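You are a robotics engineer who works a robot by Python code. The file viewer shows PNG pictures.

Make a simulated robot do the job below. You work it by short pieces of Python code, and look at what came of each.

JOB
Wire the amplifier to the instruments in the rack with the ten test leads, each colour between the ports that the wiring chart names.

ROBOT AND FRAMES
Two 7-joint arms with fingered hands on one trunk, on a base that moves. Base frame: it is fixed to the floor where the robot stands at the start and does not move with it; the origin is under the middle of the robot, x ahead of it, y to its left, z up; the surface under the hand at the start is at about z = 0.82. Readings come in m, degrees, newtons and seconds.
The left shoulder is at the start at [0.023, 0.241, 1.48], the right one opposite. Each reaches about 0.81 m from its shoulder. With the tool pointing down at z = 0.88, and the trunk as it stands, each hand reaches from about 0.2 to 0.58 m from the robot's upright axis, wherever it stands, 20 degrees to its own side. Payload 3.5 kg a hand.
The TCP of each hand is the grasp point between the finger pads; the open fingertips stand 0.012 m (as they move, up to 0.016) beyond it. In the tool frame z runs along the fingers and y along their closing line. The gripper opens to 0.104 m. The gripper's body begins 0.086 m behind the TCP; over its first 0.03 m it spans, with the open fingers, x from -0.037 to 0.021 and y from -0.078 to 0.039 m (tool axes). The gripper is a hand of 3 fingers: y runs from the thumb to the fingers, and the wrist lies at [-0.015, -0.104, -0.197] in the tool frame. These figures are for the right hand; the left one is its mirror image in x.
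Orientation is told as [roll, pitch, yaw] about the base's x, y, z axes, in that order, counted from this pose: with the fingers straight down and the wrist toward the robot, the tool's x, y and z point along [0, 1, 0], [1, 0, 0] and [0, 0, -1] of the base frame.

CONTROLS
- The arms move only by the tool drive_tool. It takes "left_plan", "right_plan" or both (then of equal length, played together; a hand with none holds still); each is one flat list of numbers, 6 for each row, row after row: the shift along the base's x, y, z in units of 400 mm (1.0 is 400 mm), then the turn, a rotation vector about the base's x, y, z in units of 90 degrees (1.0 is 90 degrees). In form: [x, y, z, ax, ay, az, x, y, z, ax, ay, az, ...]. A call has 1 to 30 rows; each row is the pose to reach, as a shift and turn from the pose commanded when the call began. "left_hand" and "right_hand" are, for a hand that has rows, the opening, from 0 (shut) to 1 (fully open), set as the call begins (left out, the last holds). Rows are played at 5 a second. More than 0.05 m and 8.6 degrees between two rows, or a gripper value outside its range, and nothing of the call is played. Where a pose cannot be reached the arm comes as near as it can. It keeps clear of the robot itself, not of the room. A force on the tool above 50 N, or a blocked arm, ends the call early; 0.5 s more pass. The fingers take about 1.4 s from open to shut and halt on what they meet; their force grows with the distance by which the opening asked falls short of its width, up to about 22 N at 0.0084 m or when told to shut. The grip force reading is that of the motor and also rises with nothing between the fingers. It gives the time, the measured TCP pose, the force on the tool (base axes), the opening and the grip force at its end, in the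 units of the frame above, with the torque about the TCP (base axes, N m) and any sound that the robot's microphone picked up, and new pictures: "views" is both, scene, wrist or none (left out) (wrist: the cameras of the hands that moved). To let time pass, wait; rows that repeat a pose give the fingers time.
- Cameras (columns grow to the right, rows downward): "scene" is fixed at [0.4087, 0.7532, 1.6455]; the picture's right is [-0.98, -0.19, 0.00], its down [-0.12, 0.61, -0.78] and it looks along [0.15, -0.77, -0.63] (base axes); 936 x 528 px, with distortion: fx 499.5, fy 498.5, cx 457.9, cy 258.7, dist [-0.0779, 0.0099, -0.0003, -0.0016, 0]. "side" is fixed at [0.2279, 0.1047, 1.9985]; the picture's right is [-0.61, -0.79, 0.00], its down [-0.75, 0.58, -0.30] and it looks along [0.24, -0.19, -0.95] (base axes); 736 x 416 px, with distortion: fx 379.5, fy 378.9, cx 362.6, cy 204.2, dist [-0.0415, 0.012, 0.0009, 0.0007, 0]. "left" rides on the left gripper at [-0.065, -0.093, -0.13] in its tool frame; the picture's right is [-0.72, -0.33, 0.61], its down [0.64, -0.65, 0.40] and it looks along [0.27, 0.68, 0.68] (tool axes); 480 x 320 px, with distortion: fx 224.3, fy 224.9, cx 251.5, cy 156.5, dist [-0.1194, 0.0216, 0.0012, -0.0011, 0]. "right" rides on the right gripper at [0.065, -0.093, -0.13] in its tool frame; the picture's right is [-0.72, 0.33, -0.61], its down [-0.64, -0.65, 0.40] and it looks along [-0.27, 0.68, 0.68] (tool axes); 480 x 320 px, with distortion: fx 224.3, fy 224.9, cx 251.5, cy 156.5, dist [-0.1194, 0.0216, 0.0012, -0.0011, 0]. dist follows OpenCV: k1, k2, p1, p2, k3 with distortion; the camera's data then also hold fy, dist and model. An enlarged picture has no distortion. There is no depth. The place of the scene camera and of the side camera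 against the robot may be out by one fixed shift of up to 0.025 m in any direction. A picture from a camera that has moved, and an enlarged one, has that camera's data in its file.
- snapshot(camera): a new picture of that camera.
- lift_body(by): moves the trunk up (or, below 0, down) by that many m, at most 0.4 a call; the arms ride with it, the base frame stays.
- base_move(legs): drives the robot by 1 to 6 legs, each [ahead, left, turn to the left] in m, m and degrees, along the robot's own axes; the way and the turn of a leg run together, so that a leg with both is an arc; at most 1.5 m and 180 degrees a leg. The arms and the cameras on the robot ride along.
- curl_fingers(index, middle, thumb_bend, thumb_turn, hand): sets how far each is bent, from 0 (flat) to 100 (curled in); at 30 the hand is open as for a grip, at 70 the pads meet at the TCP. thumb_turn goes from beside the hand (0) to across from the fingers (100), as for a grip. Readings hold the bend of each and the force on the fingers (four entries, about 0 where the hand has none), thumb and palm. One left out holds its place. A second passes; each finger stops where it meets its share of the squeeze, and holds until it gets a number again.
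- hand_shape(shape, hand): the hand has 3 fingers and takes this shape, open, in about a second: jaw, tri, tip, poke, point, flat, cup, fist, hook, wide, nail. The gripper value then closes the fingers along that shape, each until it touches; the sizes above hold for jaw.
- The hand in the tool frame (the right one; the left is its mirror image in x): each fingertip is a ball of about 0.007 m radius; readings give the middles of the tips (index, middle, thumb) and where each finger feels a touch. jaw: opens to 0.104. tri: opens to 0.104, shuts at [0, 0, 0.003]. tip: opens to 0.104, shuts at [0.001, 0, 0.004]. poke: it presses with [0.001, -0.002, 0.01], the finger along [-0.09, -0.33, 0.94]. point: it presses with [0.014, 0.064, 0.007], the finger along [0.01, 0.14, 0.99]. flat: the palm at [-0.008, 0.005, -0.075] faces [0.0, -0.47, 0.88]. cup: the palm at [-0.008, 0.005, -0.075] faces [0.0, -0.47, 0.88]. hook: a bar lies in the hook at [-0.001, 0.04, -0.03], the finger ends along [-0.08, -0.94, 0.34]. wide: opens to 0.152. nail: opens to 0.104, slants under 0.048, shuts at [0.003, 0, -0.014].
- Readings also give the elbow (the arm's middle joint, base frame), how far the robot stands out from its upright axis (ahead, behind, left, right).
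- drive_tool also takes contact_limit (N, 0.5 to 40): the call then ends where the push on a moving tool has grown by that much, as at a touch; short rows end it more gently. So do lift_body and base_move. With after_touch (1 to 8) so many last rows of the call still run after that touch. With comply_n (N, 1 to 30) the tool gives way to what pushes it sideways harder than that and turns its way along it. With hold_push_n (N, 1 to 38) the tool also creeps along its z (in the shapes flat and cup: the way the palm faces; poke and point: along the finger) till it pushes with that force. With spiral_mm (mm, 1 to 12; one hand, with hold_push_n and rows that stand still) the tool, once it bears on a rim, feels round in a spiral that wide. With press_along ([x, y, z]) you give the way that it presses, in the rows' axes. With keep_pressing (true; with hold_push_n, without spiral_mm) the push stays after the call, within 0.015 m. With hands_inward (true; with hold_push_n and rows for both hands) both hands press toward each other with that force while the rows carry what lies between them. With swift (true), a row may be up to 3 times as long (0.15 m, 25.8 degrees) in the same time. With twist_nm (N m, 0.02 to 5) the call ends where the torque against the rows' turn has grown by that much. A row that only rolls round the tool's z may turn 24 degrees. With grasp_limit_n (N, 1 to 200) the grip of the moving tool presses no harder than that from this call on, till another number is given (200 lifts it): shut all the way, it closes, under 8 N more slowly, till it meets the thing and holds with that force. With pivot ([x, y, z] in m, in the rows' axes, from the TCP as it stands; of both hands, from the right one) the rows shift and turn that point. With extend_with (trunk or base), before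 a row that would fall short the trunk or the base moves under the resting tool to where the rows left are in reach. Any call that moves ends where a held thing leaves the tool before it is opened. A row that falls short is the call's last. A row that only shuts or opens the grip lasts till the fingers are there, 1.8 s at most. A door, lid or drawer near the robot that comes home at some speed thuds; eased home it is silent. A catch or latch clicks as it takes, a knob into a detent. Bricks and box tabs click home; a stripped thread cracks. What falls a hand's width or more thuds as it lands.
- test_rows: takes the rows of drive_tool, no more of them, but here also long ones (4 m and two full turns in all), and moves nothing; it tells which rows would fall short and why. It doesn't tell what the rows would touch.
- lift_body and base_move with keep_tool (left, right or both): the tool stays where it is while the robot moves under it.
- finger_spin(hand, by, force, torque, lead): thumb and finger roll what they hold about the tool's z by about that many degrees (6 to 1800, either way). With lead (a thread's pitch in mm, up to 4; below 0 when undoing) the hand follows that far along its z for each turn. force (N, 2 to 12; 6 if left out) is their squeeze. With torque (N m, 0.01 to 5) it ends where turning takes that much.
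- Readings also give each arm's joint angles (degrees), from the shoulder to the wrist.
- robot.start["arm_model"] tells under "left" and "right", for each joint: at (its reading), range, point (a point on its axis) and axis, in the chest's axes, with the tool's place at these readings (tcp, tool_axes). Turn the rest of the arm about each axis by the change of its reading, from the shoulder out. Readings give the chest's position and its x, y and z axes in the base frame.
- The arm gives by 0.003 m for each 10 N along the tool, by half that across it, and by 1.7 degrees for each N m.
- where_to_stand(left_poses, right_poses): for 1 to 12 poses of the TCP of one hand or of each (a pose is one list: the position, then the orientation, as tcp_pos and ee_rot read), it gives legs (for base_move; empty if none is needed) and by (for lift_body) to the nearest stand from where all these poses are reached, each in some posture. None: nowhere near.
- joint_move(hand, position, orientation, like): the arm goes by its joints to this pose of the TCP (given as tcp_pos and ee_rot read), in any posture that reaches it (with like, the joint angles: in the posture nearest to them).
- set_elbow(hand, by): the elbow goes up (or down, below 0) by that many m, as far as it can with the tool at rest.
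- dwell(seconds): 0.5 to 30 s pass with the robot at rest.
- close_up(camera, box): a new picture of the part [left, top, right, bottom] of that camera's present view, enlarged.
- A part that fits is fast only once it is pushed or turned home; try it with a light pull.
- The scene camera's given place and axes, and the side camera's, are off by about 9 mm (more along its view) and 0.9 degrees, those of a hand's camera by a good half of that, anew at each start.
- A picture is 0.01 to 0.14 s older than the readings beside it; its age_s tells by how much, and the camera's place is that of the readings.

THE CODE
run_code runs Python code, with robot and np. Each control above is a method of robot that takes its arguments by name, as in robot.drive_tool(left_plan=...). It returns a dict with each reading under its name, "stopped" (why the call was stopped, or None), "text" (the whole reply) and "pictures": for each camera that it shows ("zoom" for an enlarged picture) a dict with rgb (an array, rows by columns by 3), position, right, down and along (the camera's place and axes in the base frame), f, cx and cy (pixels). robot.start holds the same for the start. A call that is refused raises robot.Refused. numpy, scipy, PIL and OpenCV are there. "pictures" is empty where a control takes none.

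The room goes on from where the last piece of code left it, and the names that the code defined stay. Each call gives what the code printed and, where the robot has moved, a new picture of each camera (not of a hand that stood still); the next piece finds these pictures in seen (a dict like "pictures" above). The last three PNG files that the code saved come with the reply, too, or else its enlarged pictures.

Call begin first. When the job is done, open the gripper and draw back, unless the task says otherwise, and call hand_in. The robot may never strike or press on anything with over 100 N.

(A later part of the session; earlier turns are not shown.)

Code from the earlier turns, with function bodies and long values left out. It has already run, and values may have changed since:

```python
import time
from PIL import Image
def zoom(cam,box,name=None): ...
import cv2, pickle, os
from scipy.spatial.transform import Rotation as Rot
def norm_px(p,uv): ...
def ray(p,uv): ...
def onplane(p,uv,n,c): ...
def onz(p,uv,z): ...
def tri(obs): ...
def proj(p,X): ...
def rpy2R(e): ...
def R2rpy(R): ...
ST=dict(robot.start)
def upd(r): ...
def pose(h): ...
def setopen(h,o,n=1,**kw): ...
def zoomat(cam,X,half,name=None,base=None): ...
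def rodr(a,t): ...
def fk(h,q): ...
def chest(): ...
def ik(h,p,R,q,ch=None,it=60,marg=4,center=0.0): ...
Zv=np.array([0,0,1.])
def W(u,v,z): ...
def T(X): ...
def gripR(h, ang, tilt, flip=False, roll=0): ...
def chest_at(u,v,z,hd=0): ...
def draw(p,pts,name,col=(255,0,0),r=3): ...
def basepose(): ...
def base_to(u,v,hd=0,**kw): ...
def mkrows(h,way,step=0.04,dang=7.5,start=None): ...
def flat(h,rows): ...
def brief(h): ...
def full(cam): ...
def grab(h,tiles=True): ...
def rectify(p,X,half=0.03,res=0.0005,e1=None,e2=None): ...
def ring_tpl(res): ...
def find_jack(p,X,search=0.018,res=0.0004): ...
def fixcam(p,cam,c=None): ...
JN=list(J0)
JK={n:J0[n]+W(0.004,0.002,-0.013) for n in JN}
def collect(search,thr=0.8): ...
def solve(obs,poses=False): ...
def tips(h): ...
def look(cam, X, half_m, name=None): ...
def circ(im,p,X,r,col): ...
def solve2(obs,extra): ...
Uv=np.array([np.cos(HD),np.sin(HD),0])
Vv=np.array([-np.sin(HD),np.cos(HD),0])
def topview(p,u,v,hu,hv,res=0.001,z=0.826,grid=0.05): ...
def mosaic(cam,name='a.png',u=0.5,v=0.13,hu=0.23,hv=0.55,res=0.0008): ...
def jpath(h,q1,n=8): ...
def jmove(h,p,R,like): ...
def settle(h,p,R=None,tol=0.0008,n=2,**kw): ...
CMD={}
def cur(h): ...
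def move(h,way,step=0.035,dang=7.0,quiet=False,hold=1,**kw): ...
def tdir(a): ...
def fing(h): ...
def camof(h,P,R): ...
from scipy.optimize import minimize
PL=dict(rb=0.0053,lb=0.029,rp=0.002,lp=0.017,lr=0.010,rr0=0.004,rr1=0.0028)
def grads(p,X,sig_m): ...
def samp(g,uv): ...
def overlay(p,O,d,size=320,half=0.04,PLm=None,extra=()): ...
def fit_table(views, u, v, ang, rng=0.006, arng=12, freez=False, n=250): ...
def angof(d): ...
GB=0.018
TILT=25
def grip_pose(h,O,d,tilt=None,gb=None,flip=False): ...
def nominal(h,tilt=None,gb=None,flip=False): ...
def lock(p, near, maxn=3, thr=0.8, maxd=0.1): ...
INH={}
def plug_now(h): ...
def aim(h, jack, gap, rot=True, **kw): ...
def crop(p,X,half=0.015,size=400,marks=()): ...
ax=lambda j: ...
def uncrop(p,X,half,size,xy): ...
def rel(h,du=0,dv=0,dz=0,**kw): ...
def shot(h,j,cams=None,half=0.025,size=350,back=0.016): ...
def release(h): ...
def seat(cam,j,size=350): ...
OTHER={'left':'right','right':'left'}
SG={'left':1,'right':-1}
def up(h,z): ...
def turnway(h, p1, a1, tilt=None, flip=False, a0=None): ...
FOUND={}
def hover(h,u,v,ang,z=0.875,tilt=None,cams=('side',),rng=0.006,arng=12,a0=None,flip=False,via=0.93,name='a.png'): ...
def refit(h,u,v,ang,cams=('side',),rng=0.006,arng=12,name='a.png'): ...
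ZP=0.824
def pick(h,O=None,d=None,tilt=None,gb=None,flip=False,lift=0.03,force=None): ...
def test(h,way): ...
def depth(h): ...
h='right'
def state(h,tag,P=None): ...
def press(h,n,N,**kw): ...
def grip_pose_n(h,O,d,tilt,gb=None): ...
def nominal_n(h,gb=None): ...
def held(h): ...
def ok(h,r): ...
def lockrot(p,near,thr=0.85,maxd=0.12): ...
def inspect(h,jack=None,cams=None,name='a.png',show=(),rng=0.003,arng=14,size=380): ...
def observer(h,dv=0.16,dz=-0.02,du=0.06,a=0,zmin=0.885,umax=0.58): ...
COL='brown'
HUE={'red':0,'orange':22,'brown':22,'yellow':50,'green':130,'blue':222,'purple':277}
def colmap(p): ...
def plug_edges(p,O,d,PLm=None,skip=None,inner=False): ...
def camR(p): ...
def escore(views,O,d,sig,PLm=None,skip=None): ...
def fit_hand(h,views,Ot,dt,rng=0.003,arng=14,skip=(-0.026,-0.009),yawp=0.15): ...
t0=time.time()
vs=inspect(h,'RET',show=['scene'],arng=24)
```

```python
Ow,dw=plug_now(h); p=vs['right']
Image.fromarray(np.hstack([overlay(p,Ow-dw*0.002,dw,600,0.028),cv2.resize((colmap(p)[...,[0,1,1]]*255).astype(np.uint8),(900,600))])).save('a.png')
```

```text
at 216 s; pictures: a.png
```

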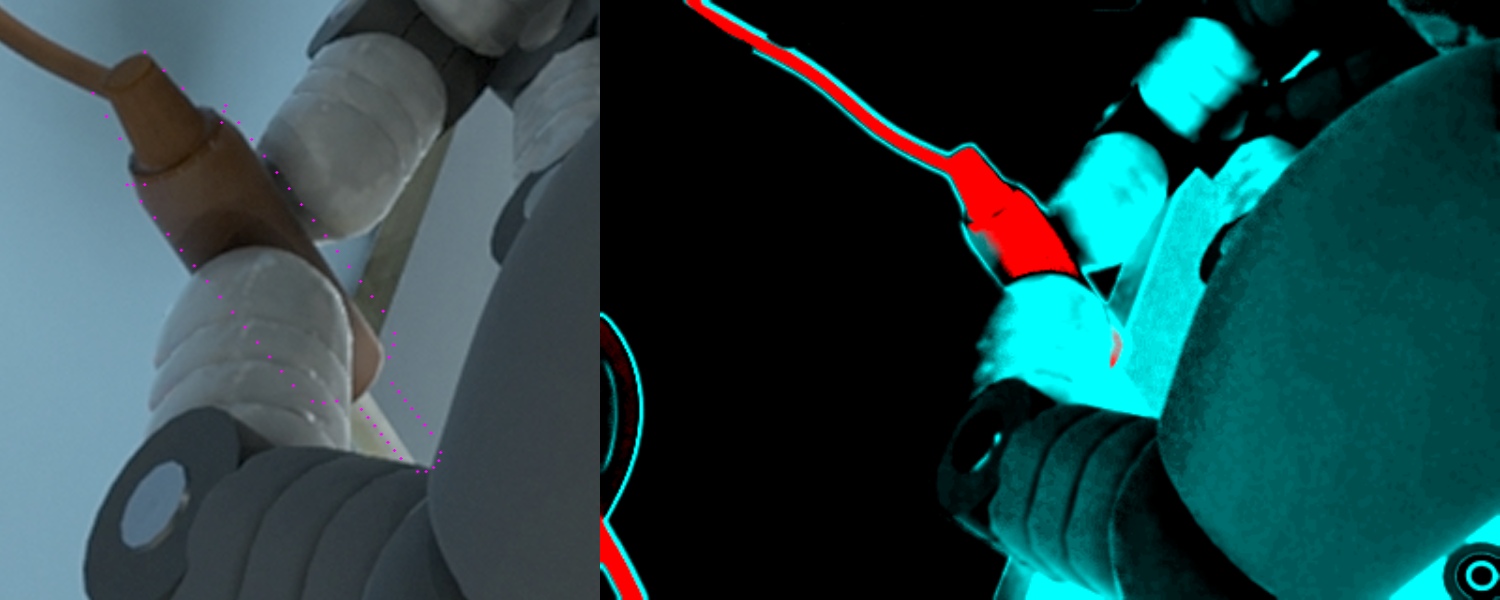

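```python
PL.update(rb=0.00525,lb=0.0305,rr0=0.0036,rr1=0.0024)
_sp=np.linspace(0.002,0.014,7); _sb=np.linspace(-0.001,-0.0295,14); _s=np.r_[_sp,_sb,[-0.033,-0.035,-0.038]]
def ownmask(p,O,d,yw):
    w=O-p['position']; n=np.cross(d,w); far_first=(n@yw)>0
    near=(_s<-0.019)*1.0; far=np.r_[np.ones(4),0.5,0,0,np.ones(17)]*1.5
    rim=np.array([0,0,0,1,1,1.])*1.5
    if far_first: return np.r_[far,near,np.zeros(5),rim,np.ones(4)]
    return np.r_[near,far,np.zeros(5),rim[::-1],np.ones(4)]
def escore(views,O,d,sig,PLm=None,skip=None,yw=None):
    s=0
    for p in views:
        uv,n,wt,iv,K=plug_edges(p,O,d,PLm,skip if yw is None else None,True); g=samp(grads(p,O,sig),uv); cm=samp(colmap(p),iv)[np.arange(len(K)),K]
        if yw is not None: wt=wt*ownmask(p,O,d,yw)
        gn=np.linalg.norm(g[:,:3]*n[:,:1]+g[:,3:]*n[:,1:],axis=1); gt=np.linalg.norm(g[:,:3]*n[:,1:]-g[:,3:]*n[:,:1],axis=1)
        v=np.maximum(gn-gt,0); s+=(wt*(v/(v+0.04)*(0.4+0.6*cm)+0.1*cm*(K==0))).sum()/wt.sum()
    return s/len(views)
import inspect as _ins
def fit_hand(h,views,Ot,dt,rng=0.003,arng=14,skip=(-0.026,-0.009),yawp=0.1):
    e1=np.array([0,1.,0]);e1-=dt*(e1@dt);e1/=np.linalg.norm(e1);e2=np.cross(dt,e1)
    t=np.array(ST[h+'_fingertips']); gb=(Ot-(t[0]+t[2])/2)@dt; c0=Ot-dt*gb
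    def od(x):
        d=dt+e1*np.radians(x[3]*2)+e2*np.tan(np.radians(x[4]*2)); d/=np.linalg.norm(d)
        return c0+(e1*x[1]+e2*x[2])*1e-3+d*(gb+x[0]*1e-3),d
    def cost(x,sig,vv=views):
        O,d=od(x); s=0
        for p,(P,R),w in vv:
            own=p['cam']==h; s+=w*escore([p],P+R@(O+(d*x[5]*1e-3 if own else 0)),R@d,sig,skip=skip,yw=R[:,1] if own else None)
        return -s/2+1e-3*(x[1]**2*0.7+0.2*x[2]**2+yawp*x[3]**2+1.0*x[5]**2)
    def nm(x,sig,vv=views,free=range(6)):
        free=list(free)
        def f(y): z=x.copy(); z[free]=y; return cost(z,sig,vv)
        y=x[free]; s=minimize(f,y,method='Nelder-Mead',options=dict(initial_simplex=np.vstack([y,y+np.eye(len(y))*sig*1e3]),xatol=0.03,fatol=3e-4,maxfev=60*len(y))); z=x.copy(); z[free]=s.x; return z,s.fun
    r=rng*1e3; c=[np.array([a,0,b,0,pt,0.]) for a in np.linspace(-r,r,3) for b in np.linspace(-r,r,7) for pt in np.arange(-arng/2,arng/2+.1,1.0)]
    v0=views[:1]; c=sorted(c,key=lambda x:cost(x,0.001,v0))[:4]
    x=min([nm(nm(x,0.001,v0,(0,2,4))[0],0.0004,v0,(0,2,4)) for x in c],key=lambda a:a[1])[0]
    p,(P,R),_=views[0]; w=R.T@(P+R@Ot-p['position']); k=(w@e2)/(w@e1); ka=(w@dt)/(w@e1)
    c=[x+np.array([a*ka,a,a*k,b,b*k,s]) for a in np.arange(-3.6,3.7,0.6) for b in np.arange(-5,5.1,0.7) for s in(-2,-0.7,0.7)]
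    c=sorted(c,key=lambda x:cost(x,0.0006,views[1:]))[:4]
    x,f=min([nm(x,0.0004) for x in c],key=lambda a:a[1])
    O,d=od(x); return O,d,-f,x
INH[h]=nominal_n(h)
vs=inspect(h,'RET',show=['scene'],arng=24,size=450)
```

```text
score 0.43 dx [-0.3  0.6  0.1 -1.9  3.7 -1. ] yaw/pitch [-3.3  7.3] tool O [-10.4  -2.8  -3.3] tip-port uvz mm [-114.    -4.8   55.3]
at 216 s; pictures: a.png
```

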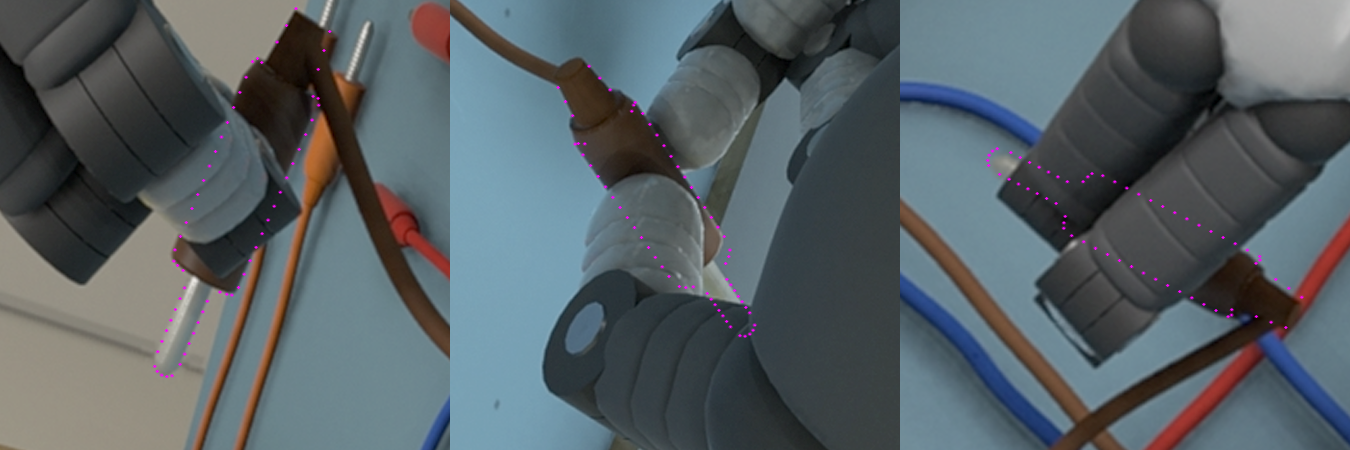

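```python
def aim(h,jack,gap,rot=1.0,roll=0,keep=0,**kw):
    # pin tip 'gap' before the port; plug along the port's axis but for 'keep' degrees nose up
    P,R=pose(h); Pc,Rc=cur(h); Ow,dw=plug_now(h); tip=Ow+dw*PL['lp']
    tgt=Uv*np.cos(np.radians(keep))+Zv*np.sin(np.radians(keep))
    M=Rot.from_rotvec(np.cross(dw,tgt)*rot).as_matrix(); M=rodr(M@dw,np.radians(roll))@M
    Pn=JK[jack]-Uv*gap+M@(P-tip)
    return move(h,[(Pc+Pn-P,M@Rc)],**kw)
def tipoff(h,j): Ow,dw=plug_now(h); return T(Ow+dw*PL['lp']-JK[j])
def owncheck(h):
    # change of pitch in the pinch, from the hand's own view
    P,R=pose(h); O,d=INH[h]; p=look(h,P+R@(O-d*0.01),0.04); t=np.array(ST[h+'_fingertips']); gb=(O-(t[0]+t[2])/2)@d; c0=O-d*gb
    e1=np.array([0,1.,0]);e1-=d*(e1@d);e1/=np.linalg.norm(e1);e2=np.cross(d,e1); best=[]
    for a in np.arange(-8,8.1,0.5):
        dd=d*np.cos(np.radians(a))+e2*np.sin(np.radians(a))
        for s in(-2,-1,0):
            for b in(-0.5,0,0.5): best.append((escore([p],P+R@(c0+e2*b*1e-3+dd*(gb+s*1e-3)),R@dd,0.0004,yw=R[:,1])-0.01*abs(b),a,s,b))
    sc,a,s,b=max(best); print(' own view: pitch change %.1f, along %d, shift %.1f, score %.2f'%(a,s,b,sc))
    return p,a,c0+e2*b*1e-3,d*np.cos(np.radians(a))+e2*np.sin(np.radians(a)),gb
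owncheck(h)
ok(h,aim(h,'RET',0.02,keep=3,step=0.02,quiet=True)); ok(h,aim(h,'RET',0.004,rot=0,step=0.005,hold=2,contact_limit=3)); print(tipoff(h,'RET')*1000)
p,*_=owncheck(h); Ow,dw=plug_now(h)
q=look('left',JK['RET']-Uv*0.01,0.04)
Image.fromarray(np.hstack([overlay(p,Ow,dw,400,0.035),overlay(q,Ow,dw,400,0.035,extra=[JK['RET']])])).save('a.png')
```

```text
own view: pitch change 0.0, along -1, shift 0.0, score 0.47
right uvz [0.6285 0.0019 0.8538] F [ 0.9 -0.7  0.6] open 0.003 ff 10.6 q [ 58  29 -86  57 114 -34 -98] err [-2.3 -0.2 -2.8] 0.1
[-3.8758 -0.9639 -1.2318]
 own view: pitch change 8.0, along 0, shift 0.5, score 0.22
at 219 s; pictures: scene, right, side, a.png
```

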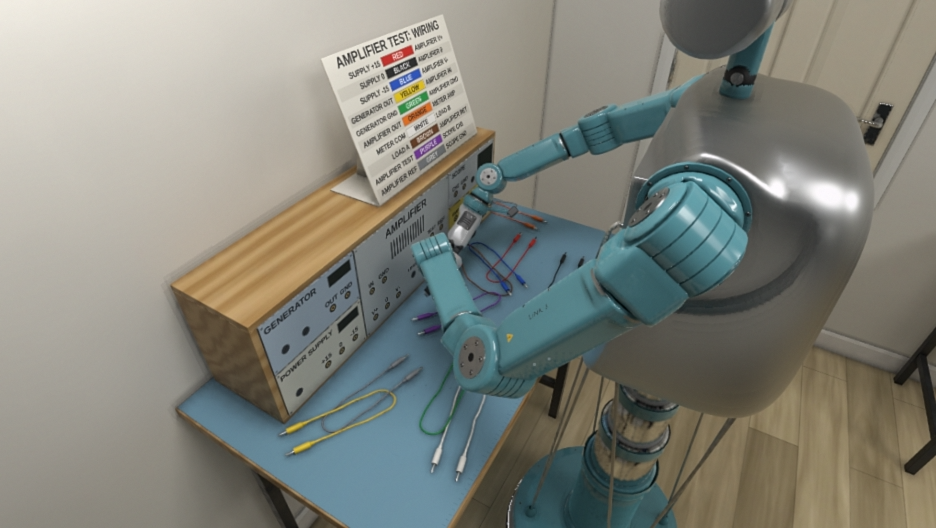

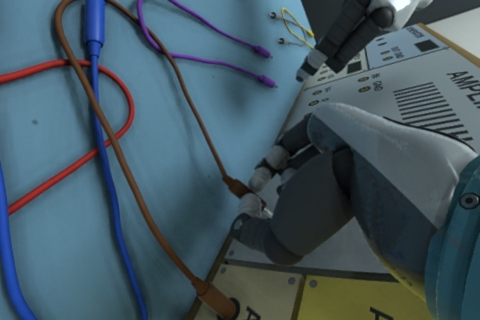

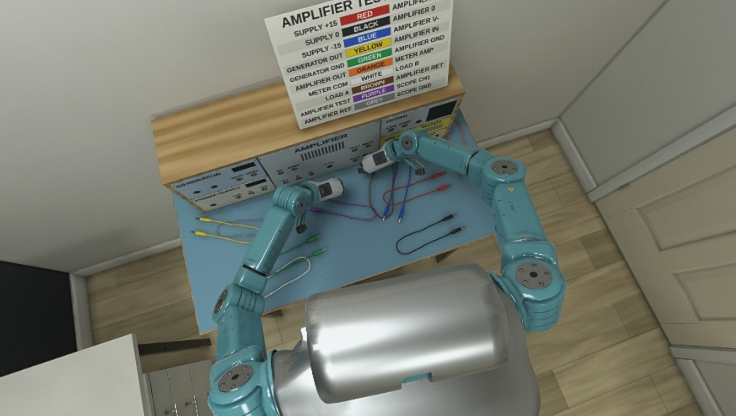

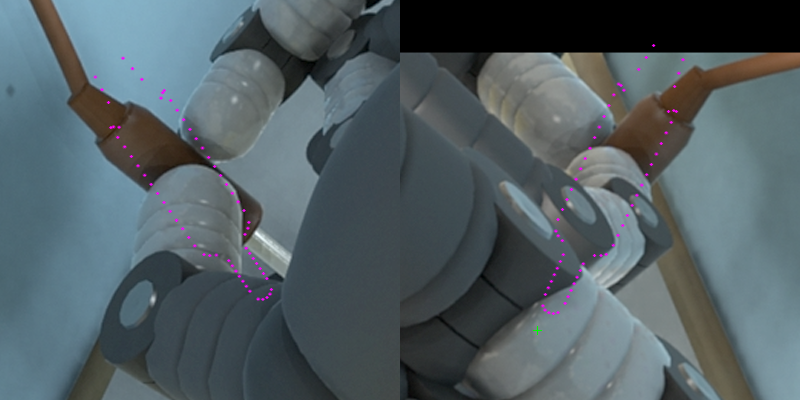

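```python
move('left',[(W(0.56,0.22,0.95),None),(W(0.54,0.33,0.98),gripR('left',15,20))],quiet=True)
ok(h,rel(h,-0.05,0,0.005,step=0.015,quiet=True))
ok(h,move(h,[(W(0.57,0.05,0.85),gripR(h,-15,5))],step=0.015,dang=4))
r=move(h,[(W(0.57,0.05,0.81),None)],step=0.003,contact_limit=2)
setopen(h,0.2,n=2); rel(h,0,0,0.06,step=0.015,quiet=True)
upd(robot.hand_shape(shape='tip',hand=h)); setopen(h,0.21)
hover(h,0.57,0.05,-18,rng=0.008,arng=20)
```

```text
right uvz [0.5695 0.0504 0.8505] F [ 0.2 -0.5  0. ] open 0.003 ff 10.0 q [  66   28 -106   71  101  -22  -46] err [-0.5  0.4  0.5] 0.2
STOPPED stopped in row 13 (right hand): the force on the tool changed by as much as was asked; the commanded pose now lies on the row's line, as far along as the tool g
right uvz [0.5696 0.0497 0.8186] F [ 0.5 -0.7  0.4] open 0.0033 ff 13.3 q [  60   26 -101   63  104  -23  -55] err [-0.4 -0.3  8.6] 0.2
right uvz [0.57   0.0492 0.8749] F [-0.9  0.5  0.1] open 0.0193 ff 0.1 q [  61   35 -101   92   22  -28   16] err [ 0.  -0.8 -0.1] 0.3
plug front [0.5944 0.0549 0.824 ] ang -36.0 score 0.29
at 236 s; pictures: scene, right, left, side, a.png
```

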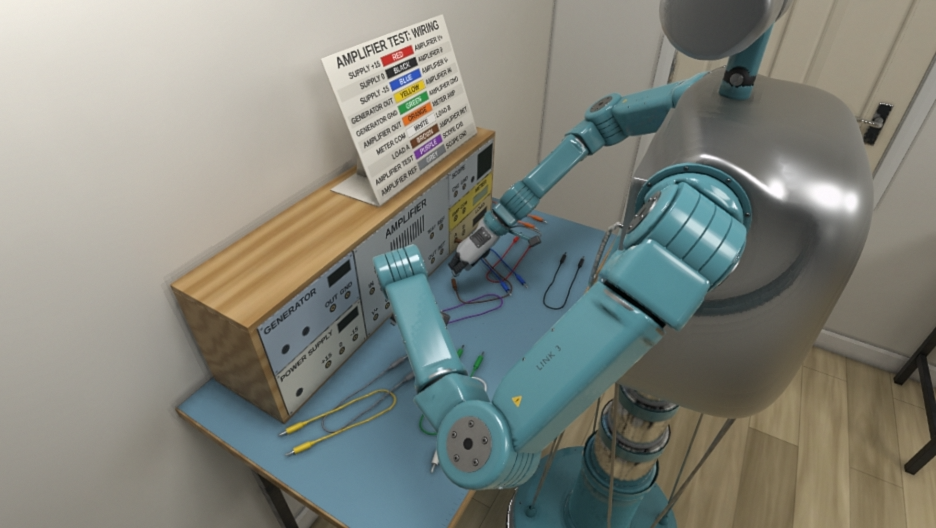

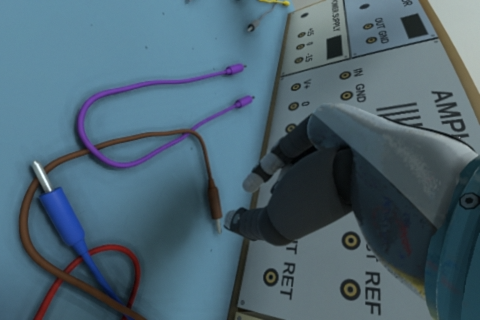

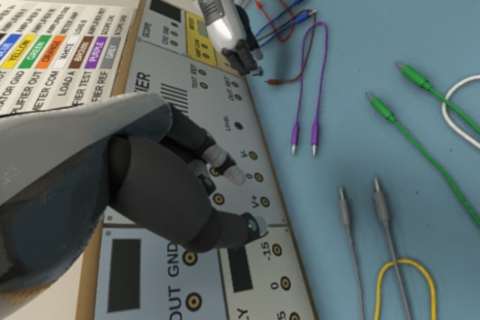

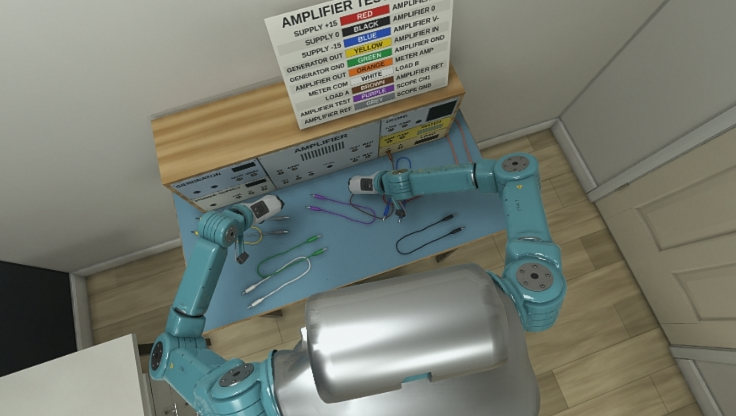

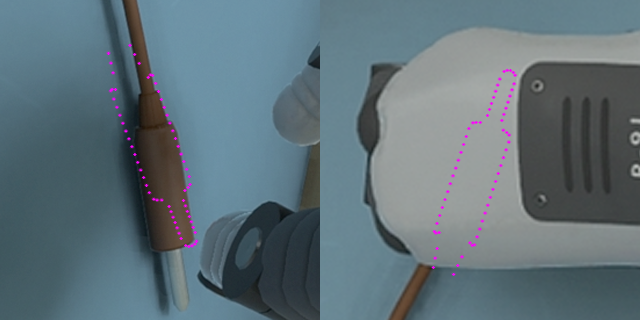

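```python
def detect(p,u,v,rad=0.04,nmax=3):
    res=0.0007; q=dict(p); q['rgb']=colmap(p)[...,0].copy(); half=rad+0.03
    n=int(round(half/res)); g=np.arange(-n,n+1)*res; A,B=np.meshgrid(g,g); P=W(u,v,ZP)-A[...,None]*Vv-B[...,None]*Uv
    uv=proj(p,P.reshape(-1,3)).astype(np.float32).reshape(A.shape+(2,)); m=cv2.remap(q['rgb'],uv[...,0],uv[...,1],cv2.INTER_LINEAR)
    k=int(0.024/res); gg=np.arange(-k,k+1)*res; X,Y=np.meshgrid(gg,gg); out=[]
    best=np.full(m.shape,-9.);ba=np.zeros(m.shape)
    for a in range(0,180,10):
        s=-Y*np.cos(np.radians(a))-X*np.sin(np.radians(a)); t=Y*np.sin(np.radians(a))-X*np.cos(np.radians(a))
        i=((abs(s)<0.014)&(abs(t)<0.0048))*1.0; o=((abs(s)<0.021)&(abs(t)<0.013)&((abs(t)>0.009)|(abs(s)>0.018)))*1.0
        r=cv2.filter2D(m,-1,(i/i.sum()-o/o.sum()).astype(np.float32),borderType=cv2.BORDER_CONSTANT); ba[r>best]=a; best=np.maximum(best,r)
    best[np.hypot(A,B)>rad]=-9
    for _ in range(nmax):
        j,i=np.unravel_index(np.argmax(best),best.shape)
        if best[j,i]<0.3 and out: break
        out.append((u-B[j,i],v-A[j,i],ba[j,i],best[j,i])); best[np.hypot(A-A[j,i],B-B[j,i])<0.022]=-9
    return out
def locate(p,u,v,rad=0.025,ang=None):
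    c=detect(p,u,v,rad,1)[0]; angs=[c[2],c[2]-180]
    if ang is not None: angs=[min(angs,key=lambda a:abs((a-ang+180)%360-180))]
    return max([fit_table([p],c[0],c[1],a,0.004,10,n=120) for a in angs],key=lambda f:f[2])
def refit(h,u,v,ang=None,cams=('side',),rng=0.02,arng=12,name='a.png'):
    p=look(h,W(u,v,ZP),0.03+rng*0.7); O,d,s=locate(p,u,v,rng,ang); FOUND[h]=(O,d)
    print('plug front',T(O).round(4),'centre',T(O-d*0.015).round(3)[:2],'ang %.1f score %.2f'%(angof(d)[0],s))
    ims=[overlay(p,O,d,320,0.04)]+[overlay(look(c,O,0.045),O,d,320,0.04) for c in cams]
    Image.fromarray(np.hstack(ims)).save(name); return s
def nominal_t(h,gb=None,drop=0.0055):
    P,R=pose(h); t=np.array(ST[h+'_fingertips']); m=(t[0]+t[2])/2; y=R[:,1]; dw=np.cross(y,Zv); dw/=np.linalg.norm(dw)
    if dw@R[:,2]<0: dw=-dw
    d=R.T@dw; return m+R.T@(-Zv*drop)+d*(GB if gb is None else gb),d
FG=4.5
def pick(h,O=None,d=None,tilt=None,gb=None,flip=False,lift=0.012,force=None,N=3):
    if O is None: O,d=FOUND[h]
    P,R=grip_pose(h,O,d,tilt,gb,flip)
    move(h,[(P+Zv*0.03,R),(P+Zv*0.007,None)],quiet=True,hold=2,step=0.02)
    e=P+Zv*0.007-pose(h)[0]; e[2]=0
    move(h,[(P+e*0.7+Zv*0.005,None),(P+e*0.7-Zv*0.003,None)],step=0.002,contact_limit=2.0,quiet=True)
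    dz=(T(pose(h)[0]-P)*1000).round(1); print('down at',dz,ST[h+'_finger forces'])
    if dz[2]>2.0: print('too high'); return False
    press(h,2,N); press(h,10,N,**{h+'_hand':0.0},grasp_limit_n=force or FG); state(h,'shut')
    CMD[h]=(pose(h)[0],R)
    if lift: rel(h,0,0,lift,step=0.004,quiet=True); state(h,'lift')
    INH[h]=nominal_t(h,gb); return held(h)
s=refit(h,0.585,0.05,-50,cams=())
if s>0.35:
    pick(h); upd(robot.dwell(seconds=4)); state(h,'dwell')
```

```text
plug front [0.6011 0.0428 0.824 ] centre [0.592 0.054] ang -51.1 score 0.50
down at [-0.4  0.1  1.6] [0.0, 0.0, 0.1, 0.0, 0.0, 0.1]
shut z 0.8334 F [0.5 0.6 2.6] depth 5.4  open 0.0065 ff 4.5 [5.9, 0.1, 0.0, 0.0, 3.3, 0.0] tips [[0.0016, 0.011, 0.004], [-0.0075, -0.0034, -0.0564], [0.0006, -0.009, 0.0024]] touch [[0.0019, 0.0077, 0.0076], None, [0.0017, -0.0046, 0.0048]]
STOPPED stopped in row 4 (right hand): the held thing left the tool; the commanded pose is now the measured one
lift z 0.8433 F [-0.1  0.2  0. ] depth 11.2  open 0.0 ff 3.3 [0.0, 0.0, 0.0, 0.0, 0.1, 0.0] tips [[0.0009, 0.0061, 0.0053], [-0.0098, -0.0035, -0.0469], [-0.0002, -0.0058, 0.0038]] touch [[0.0019, 0.0077, 0.0076], None, [0.0017, -0.0046, 0.0048]]
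dwell z 0.8433 F [ 0.6 -0.2 -0.1] depth 11.4  open 0.0 ff 4.5 [0.0, 0.0, 0.0, 0.1, 0.0, 0.0] tips [[0.0023, 0.003, 0.0042], [-0.0098, -0.0035, -0.0469], [0.0009, -0.0082, 0.0044]] touch [[0.0019, 0.0077, 0.0076], None, [0.0017, -0.0046, 0.0048]]
at 249 s; pictures: scene, right, side, a.png
```

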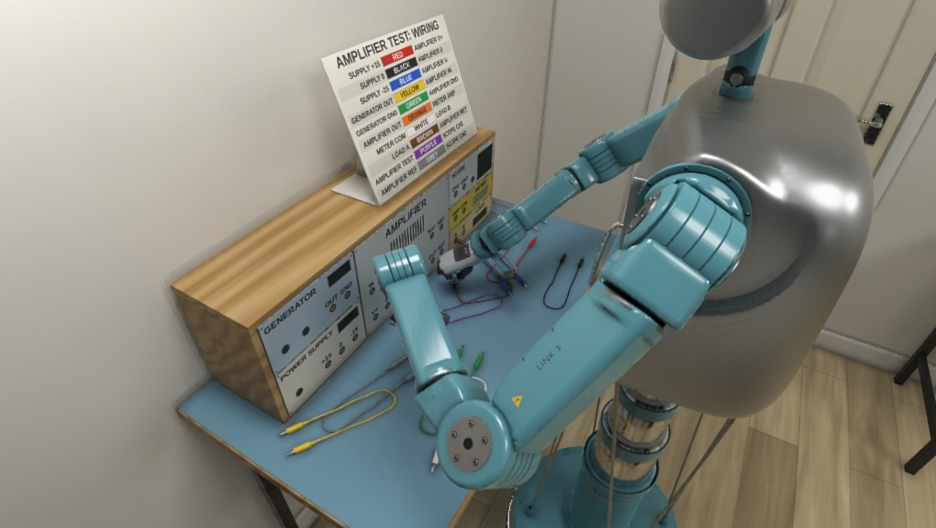

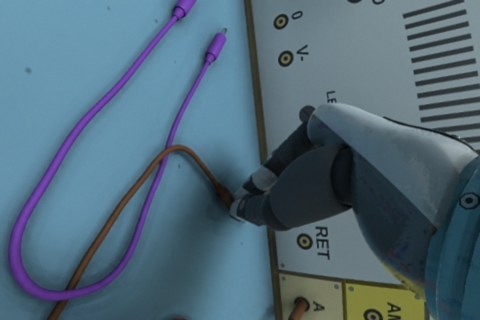

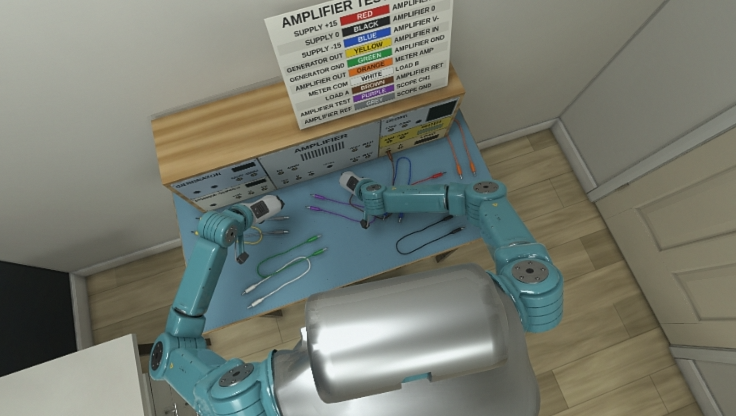

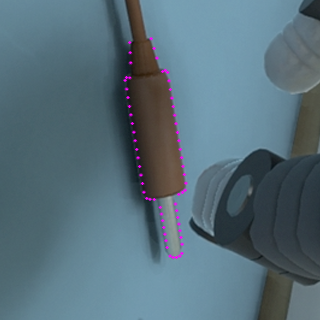

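```python
ROLL=7
def grip_pose(h,O,d,tilt=None,gb=None,flip=False,roll=None):
    tilt=TILT if tilt is None else tilt; a=angof(d)[0]; R=gripR(h,a,tilt,flip); roll=ROLL if roll is None else roll
    ax=np.cross(R[:,1],Zv); R=rodr(ax/np.linalg.norm(ax),np.radians(roll))@R   # thumb side goes down
    c=O-tdir(a)*(GB if gb is None else gb); c[2]=0.8195+0.0092
    return c-R@np.array([0,0,0.0035]),R
def heights(h): return ((tips(h)[[0,2],2]-0.8195)*1000).round(1)
def state(h,tag):
    t=ST.get(h+'_touch') or [None]*3; f=ST[h+'_finger forces']
    print(tag,'z %.4f Fz %.1f'%(pose(h)[0][2],ST[h+'_force'][2]),'tips above table',heights(h),'depth',depth(h),'open',ST[h+'_opening'],'ff',ST[h+'_finger_force'],f[0],f[4],'touch',t[0],t[2])
def pick(h,O=None,d=None,tilt=None,gb=None,flip=False,lift=0.012,force=8,N=5,roll=None):
    if O is None: O,d=FOUND[h]
    P,R=grip_pose(h,O,d,tilt,gb,flip,roll)
    move(h,[(P+Zv*0.03,R),(P+Zv*0.009,None)],quiet=True,hold=2,step=0.02)
    e=P+Zv*0.009-pose(h)[0]; e[2]=0
    move(h,[(P+e*0.7+Zv*0.003,None)],step=0.002,contact_limit=3.0,quiet=True)
    setopen(h,0.125,n=2,grasp_limit_n=force); state(h,'near')
    press(h,6,N); state(h,'press')
    if heights(h).min()>12: print('too high'); return False
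    press(h,7,N,**{h+'_hand':0.0}); state(h,'shut')
    CMD[h]=(pose(h)[0],R)
    if lift: rel(h,0,0,lift,step=0.004,quiet=True); state(h,'lift')
    INH[h]=nominal_t(h,gb); return held(h)
setopen(h,0.21); rel(h,-0.01,0,0.035,quiet=True)
s=refit(h,0.592,0.054,-50,cams=())
if s>0.35:
    pick(h,tilt=33); upd(robot.dwell(seconds=4)); state(h,'dwell')
```

```text
plug front [0.6031 0.0431 0.824 ] centre [0.593 0.054] ang -48.2 score 0.52
near z 0.8344 Fz 1.1 tips above table [12.9 10.5] depth 0.0 open 0.0128 ff 0.1 0.0 0.1 touch None [0.0046, -0.0219, 0.0122]
press z 0.8317 Fz 5.3 tips above table [10.1  9.1] depth 0.0 open 0.0145 ff 0.1 0.2 4.9 touch None [0.0018, -0.0177, 0.0117]
shut z 0.8335 Fz 3.8 tips above table [10.7 10.5] depth 5.9 open 0.006 ff 4.4 4.4 5.3 touch [0.0026, 0.0046, 0.0063] [-0.0001, -0.0052, 0.0046]
STOPPED stopped in row 4 (right hand): the held thing left the tool; the commanded pose is now the measured one
lift z 0.8410 Fz -1.0 tips above table [18.6 18.5] depth 11.0 open 0.0 ff 4.1 0.1 0.0 touch [0.0026, 0.0046, 0.0063] [-0.0001, -0.0052, 0.0046]
dwell z 0.8409 Fz 0.4 tips above table [17.2 18.3] depth 11.8 open 0.0 ff 7.9 0.0 0.1 touch [0.0026, 0.0046, 0.0063] [-0.0001, -0.0052, 0.0046]
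at 266 s; pictures: scene, right, side, a.png
```

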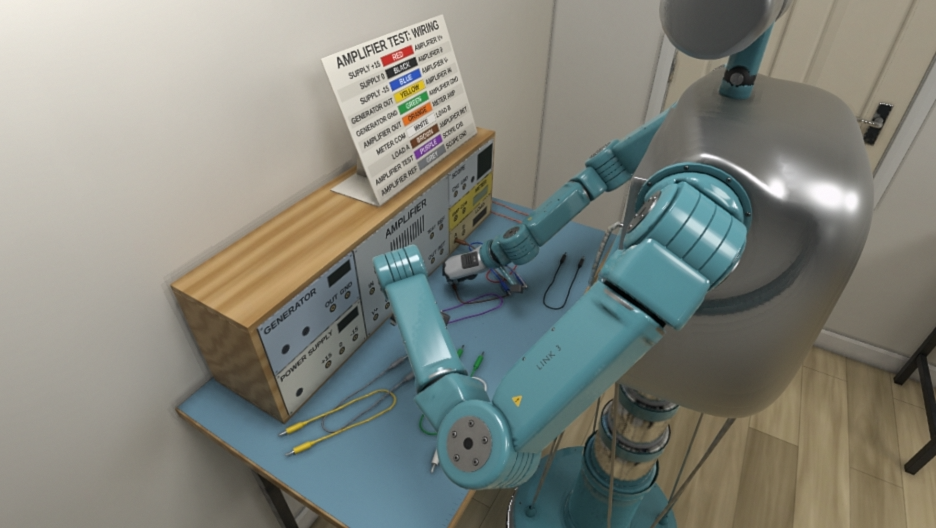

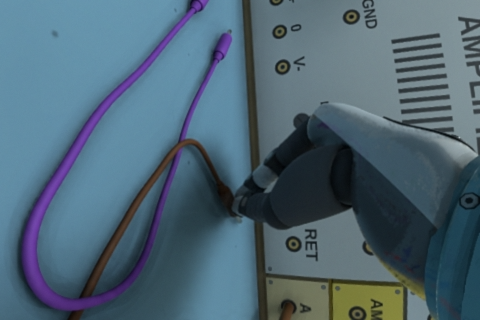

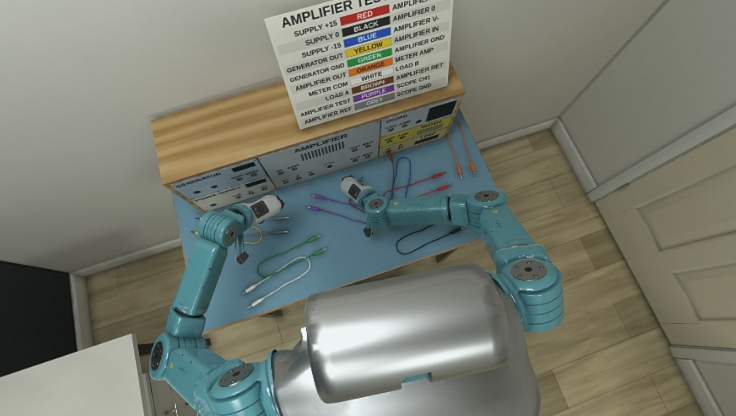

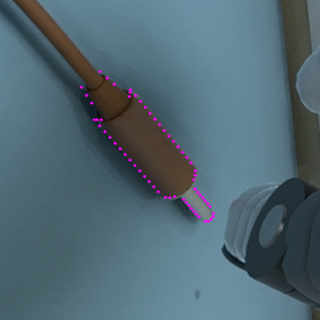

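```python
def pick(h,O=None,d=None,tilt=None,gb=None,flip=False,lift=0.012,force=12,pre=0.002,roll=None,rows=4,verbose=True):
    if O is None: O,d=FOUND[h]
    P,R=grip_pose(h,O,d,tilt,gb,flip,roll)
    move(h,[(P+Zv*0.03,R),(P+Zv*0.009,None)],quiet=True,hold=2,step=0.02)
    e=P+Zv*0.009-pose(h)[0]; e[2]=0
    move(h,[(P+e*0.7+Zv*0.004,None)],step=0.003,contact_limit=3.0,quiet=True)
    setopen(h,0.135,n=1,grasp_limit_n=force)
    press(h,5,4)
    if verbose: state(h,'press')
    if heights(h).min()>12: print('too high'); return False
    CMD[h]=(pose(h)[0]-Zv*0.0012,R); rel(h,0,0,-pre,quiet=True,hold=0)
    setopen(h,0.0,n=rows); state(h,'shut')
    if lift:
        r=rel(h,0,0,0.005+pre,step=0.001,quiet=True)
        if verbose: state(h,'lift1')
        if held(h): r=rel(h,0,0,lift-0.005,step=0.003,quiet=True); state(h,'lift2')
    INH[h]=nominal_t(h,gb); return held(h)
def putback(h):
    if held(h): rel(h,0,0,-0.02,step=0.002,contact_limit=2,quiet=True)
    setopen(h,0.21); rel(h,-0.008,0,0.035,quiet=True)
for kw in (dict(tilt=30,force=14,pre=0.002,roll=5),dict(tilt=30,force=9,pre=0.003,roll=5),dict(tilt=30,force=12,pre=0.0,roll=0)):
    putback(h); c=T(FOUND[h][0]-FOUND[h][1]*0.015); print(kw)
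    s=refit(h,c[0],c[1],angof(FOUND[h][1])[0],cams=())
    if s<0.35: break
    if pick(h,**kw): upd(robot.dwell(seconds=3)); state(h,'dwell')
```

```text
{'tilt': 30, 'force': 14, 'pre': 0.002, 'roll': 5}
plug front [0.6002 0.0471 0.824 ] centre [0.59  0.058] ang -46.7 score 0.51
press z 0.8322 Fz 4.6 tips above table [10.   9.4] depth 0.0 open 0.0148 ff 0.1 0.1 4.6 touch None [0.0017, -0.0182, 0.0115]
shut z 0.8309 Fz 8.1 tips above table [8.5 9.6] depth 5.0 open 0.005 ff 6.4 5.4 10.0 touch [0.0016, 0.0032, 0.0047] [-0.0014, -0.0083, 0.0064]
lift1 z 0.8378 Fz 0.6 tips above table [14.9 16.5] depth 10.3 open 0.0021 ff 5.1 2.6 2.6 touch [0.0031, 0.0014, 0.0059] [0.0021, -0.0045, 0.0052]
STOPPED stopped in row 4 (right hand): the held thing left the tool; the commanded pose is now the measured one
lift2 z 0.8437 Fz 0.3 tips above table [20.9 23.2] depth 12.1 open 0.0 ff 9.2 0.0 0.0 touch [0.0031, 0.0014, 0.0059] [0.0021, -0.0045, 0.0052]
{'tilt': 30, 'force': 9, 'pre': 0.003, 'roll': 5}
plug front [0.6024 0.0461 0.824 ] centre [0.592 0.057] ang -45.2 score 0.52
press z 0.8328 Fz 3.8 tips above table [11.3 10. ] depth 0.0 open 0.0155 ff 0.0 0.1 4.4 touch None [0.0019, -0.0187, 0.0124]
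shut z 0.8325 Fz 8.0 tips above table [ 9.5 11.1] depth 2.0 open 0.0051 ff 8.6 7.5 11.9 touch [0.0025, 0.0029, 0.0051] [-0.0008, -0.009, 0.0094]
lift1 z 0.8365 Fz 1.5 tips above table [13.5 14.7] depth 9.5 open 0.0013 ff 3.8 1.9 2.2 touch [0.0034, 0.001, 0.0066] [0.0016, -0.0043, 0.0069]
STOPPED stopped in row 4 (right hand): the held thing left the tool; the commanded pose is now the measured one
lift2 z 0.8411 Fz -0.1 tips above table [18.5 19. ] depth 11.9 open 0.0021 ff 5.5 0.0 0.0 touch [0.0034, 0.001, 0.0066] [0.0016, -0.0043, 0.0069]
{'tilt': 30, 'force': 12, 'pre': 0.0, 'roll': 0}
plug front [0.6047 0.048  0.824 ] centre [0.594 0.058] ang -44.3 score 0.52
press z 0.8327 Fz 6.5 tips above table [10.2 10.9] depth 0.0 open 0.0137 ff 0.0 3.9 2.2 touch [0.0032, 0.0159, 0.0118] [0.0024, -0.018, 0.0119]
shut z 0.8323 Fz 3.7 tips above table [ 8.3 12. ] depth 0.0 open 0.0053 ff 11.9 11.9 9.9 touch [0.0022, 0.0075, 0.0066] [0.0002, -0.0034, 0.0034]
lift1 z 0.8340 Fz 0.7 tips above table [10.1 11.7] depth 6.7 open 0.0049 ff 5.5 3.9 4.0 touch [0.0023, 0.0052, 0.0058] [0.0009, -0.0037, 0.0048]
lift2 z 0.8417 Fz -0.8 tips above table [17.8 19.4] depth 6.6 open 0.0053 ff 5.6 4.0 4.2 touch [0.0021, 0.0056, 0.0065] [0.0002, -0.0031, 0.0037]
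dwell z 0.8416 Fz -0.1 tips above table [17.7 19.3] depth 6.6 open 0.0053 ff 5.1 3.9 4.2 touch [0.0016, 0.0052, 0.0062] [0.001, -0.0026, 0.0045]
at 307 s; pictures: scene, right, side, a.png
```

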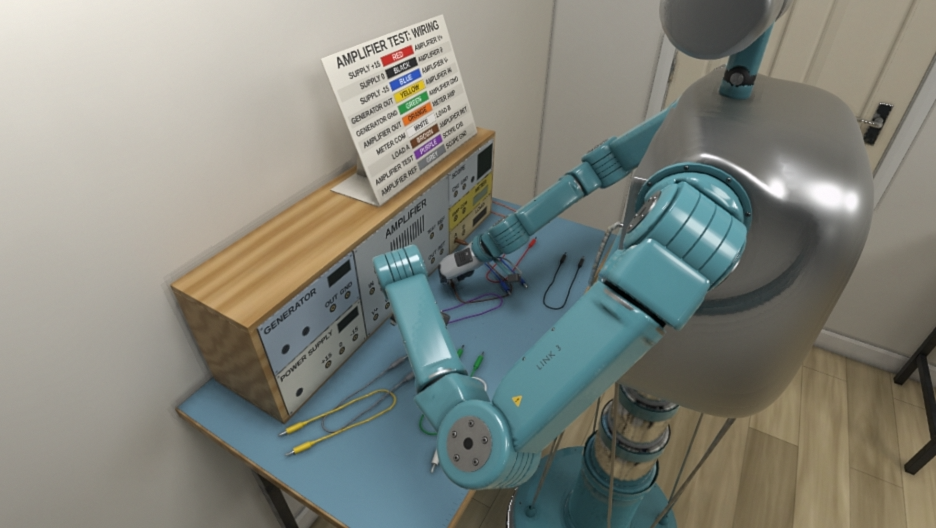

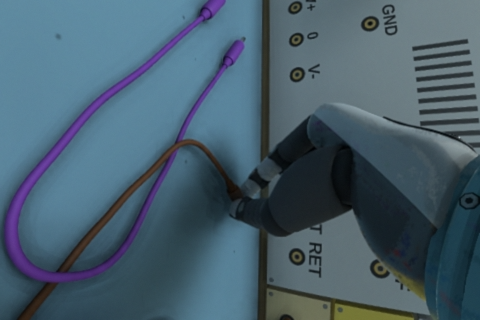

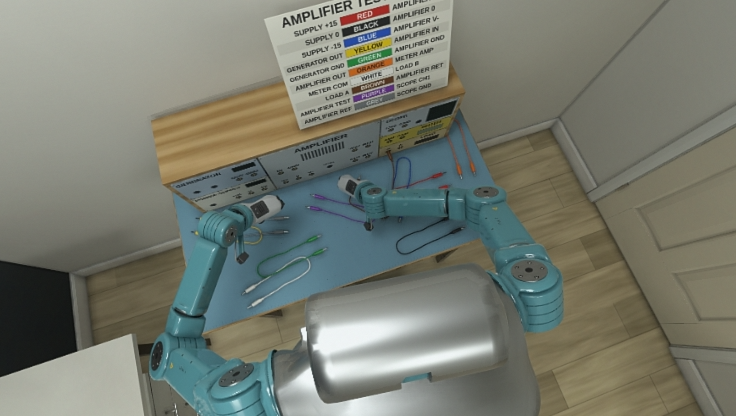

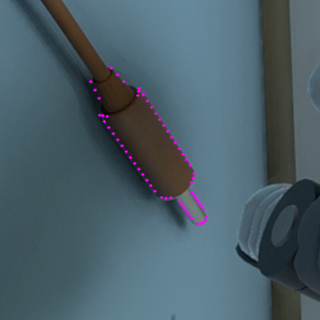

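```python
ROLL=0; TILT=28
def ownmask(p,O,d,yw):
    w=O-p['position']; n=np.cross(d,w); far_first=(n@yw)>0
    near=(_s<-0.021)*1.0; far=(_s<-0.014)*1.0
    if far_first: return np.r_[far,near,np.zeros(11),np.ones(4)]
    return np.r_[near,far,np.zeros(11),np.ones(4)]
ok(h,rel(h,-0.005,0,0.02,step=0.005,quiet=True,grasp_limit_n=6)); state(h,'up')
ok(h,move(h,[(W(0.59,0.03,0.865),gripR(h,-22,30)),(W(0.59,0.003,0.87),gripR(h,0,30))],step=0.01,dang=4,quiet=True)); state(h,'turned')
ok(h,aim(h,'RET',0.03,step=0.01))
def observer(h,dv=0.17,dz=0.02,du=0.0,a=3,zmin=0.885,umax=0.595):
    o=OTHER[h]; X=T(plug_now(h)[0]); P=W(min(X[0]+du,umax),X[1]+SG[o]*dv,max(zmin,X[2]+dz)); R=gripR(o,SG[o]*a,25)
    p0=cur(o)[0]; zz=max(p0[2],P[2]+0.04,0.95)
    way=[(np.r_[p0[:2],zz],None),(np.r_[P[:2],zz]-Uv*0.01,R),(P,None)]
    t=test(o,way)
    if not t.startswith('every row'): print('observer:',t); return False
    move(o,way,quiet=True); print(' plug in observer at',proj(camof(o,*pose(o)),plug_now(h)[0]).round()); return True
observer(h); vs=inspect(h,'RET',show=['side']); state(h,'held')
```

```text
up z 0.8622 Fz -0.3 tips above table [38.3 40.1] depth 7.9 open 0.0065 ff 2.9 2.0 2.1 touch [0.0013, 0.0037, 0.0057] [0.002, -0.0038, 0.0051]
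STOPPED stopped in row 5 (right hand): the held thing left the tool; the commanded pose is now the measured one
  open 0.0002 ff 3.6 [0.1, 0.0, 0.0, 0.0, 0.1, 0.0] tips [[0.0014, 0.0071, 0.0049], [-0.0093, -0.0039, -0.047], [0.0, -0.0063, 0.0043]] touch [[0.0013, 0.0037, 0.0057], None, [0.002, -0.0038, 0.0051]]
Traceback (most recent call last):
  File "code53", line 9, in <module>
    ok(h,move(h,[(W(0.59,0.03,0.865),gripR(h,-22,30)),(W(0.59,0.003,0.87),gripR(h,0,30))],step=0.01,dang=4,quiet=True)); state(h,'turned')
    ~~^^^^^^^^^^^^^^^^^^^^^^^^^^^^^^^^^^^^^^^^^^^^^^^^^^^^^^^^^^^^^^^^^^^^^^^^^^^^^^^^^^^^^^^^^^^^^^^^^^^^^^^^^^^^^^^^^
  File "code42", line 7, in ok
    if r['stopped'] or not held(h): fing(h); raise SystemExit('halt: '+str(r['stopped']))
                                             ^^^^^^^^^^^^^^^^^^^^^^^^^^^^^^^^^^^^^^^^^^^^
SystemExit: halt: stopped in row 5 (right hand): the held thing left the tool; the commanded pose is now the measured one
at 310 s; pictures: scene, right, side
```

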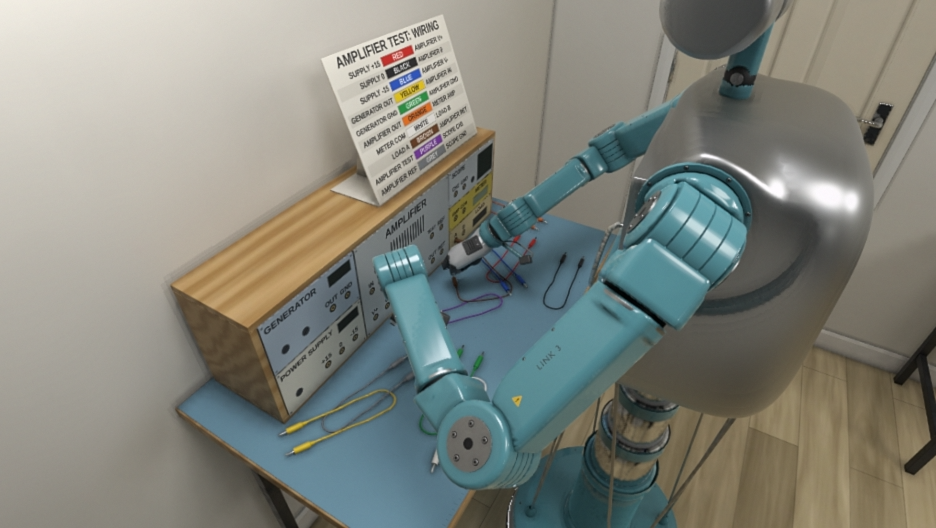

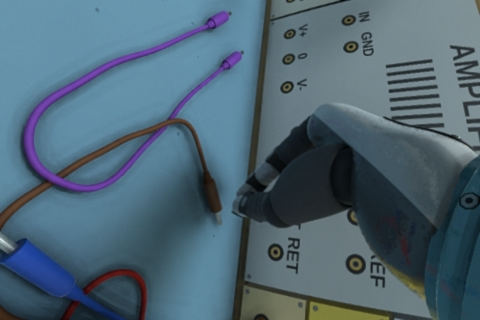

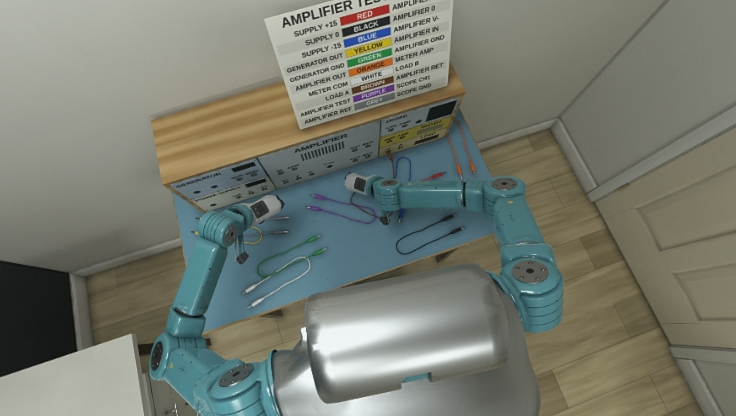

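```python
setopen(h,0.21,grasp_limit_n=12); CMD.pop(h,None)
hover(h,0.592,0.055,-45,cams=(),via=0.87)
for kw in (dict(tilt=28,force=12,pre=0.0,roll=-8),dict(tilt=28,force=12,pre=0.0,roll=-16),dict(tilt=28,force=17,pre=0.0,roll=-4)):
    putback(h); c=T(FOUND[h][0]-FOUND[h][1]*0.015); print(kw)
    s=refit(h,c[0],c[1],angof(FOUND[h][1])[0],cams=())
    if s<0.35: break
    if pick(h,verbose=False,**kw): upd(robot.dwell(seconds=2)); state(h,'dwell')
```

```text
right uvz [0.5934 0.0562 0.8752] F [-0.9 -0.1 -1.1] open 0.0228 ff 0.0 q [ 46  25 -81  88   5 -56  30] err [1.4 1.2 0.2] 0.6
plug front [0.6021 0.0378 0.824 ] centre [0.593 0.049] ang -51.0 score 0.54
{'tilt': 28, 'force': 12, 'pre': 0.0, 'roll': -8}
plug front [0.6019 0.0379 0.824 ] centre [0.592 0.05 ] ang -51.2 score 0.54
shut z 0.8343 Fz 3.1 tips above table [10.1 12.9] depth 4.9 open 0.0023 ff 12.4 12.5 10.1 touch [0.0012, 0.005, 0.006] [0.0013, -0.0029, 0.0051]
{'tilt': 28, 'force': 12, 'pre': 0.0, 'roll': -16}
plug front [0.5971 0.0349 0.824 ] centre [0.588 0.047] ang -55.0 score 0.54
shut z 0.8350 Fz 4.2 tips above table [10.2 15.7] depth 9.2 open 0.0 ff 4.8 4.0 5.9 touch [0.0029, 0.0015, 0.0068] [0.0006, -0.0047, 0.007]
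{'tilt': 28, 'force': 17, 'pre': 0.0, 'roll': -4}
plug front [0.5942 0.0312 0.824 ] centre [0.586 0.044] ang -56.2 score 0.53
shut z 0.8336 Fz 3.5 tips above table [ 8.4 13.6] depth 1.9 open 0.0008 ff 17.0 17.0 14.7 touch [0.0007, 0.0053, 0.0056] [0.0013, -0.004, 0.0039]
lift2 z 0.8435 Fz 0.1 tips above table [20.  21.9] depth 12.1 open 0.0001 ff 12.6 0.1 0.0 touch [0.0027, 0.0031, 0.006] [0.0021, -0.0048, 0.0061]
at 349 s; pictures: scene, right, side, a.png
```

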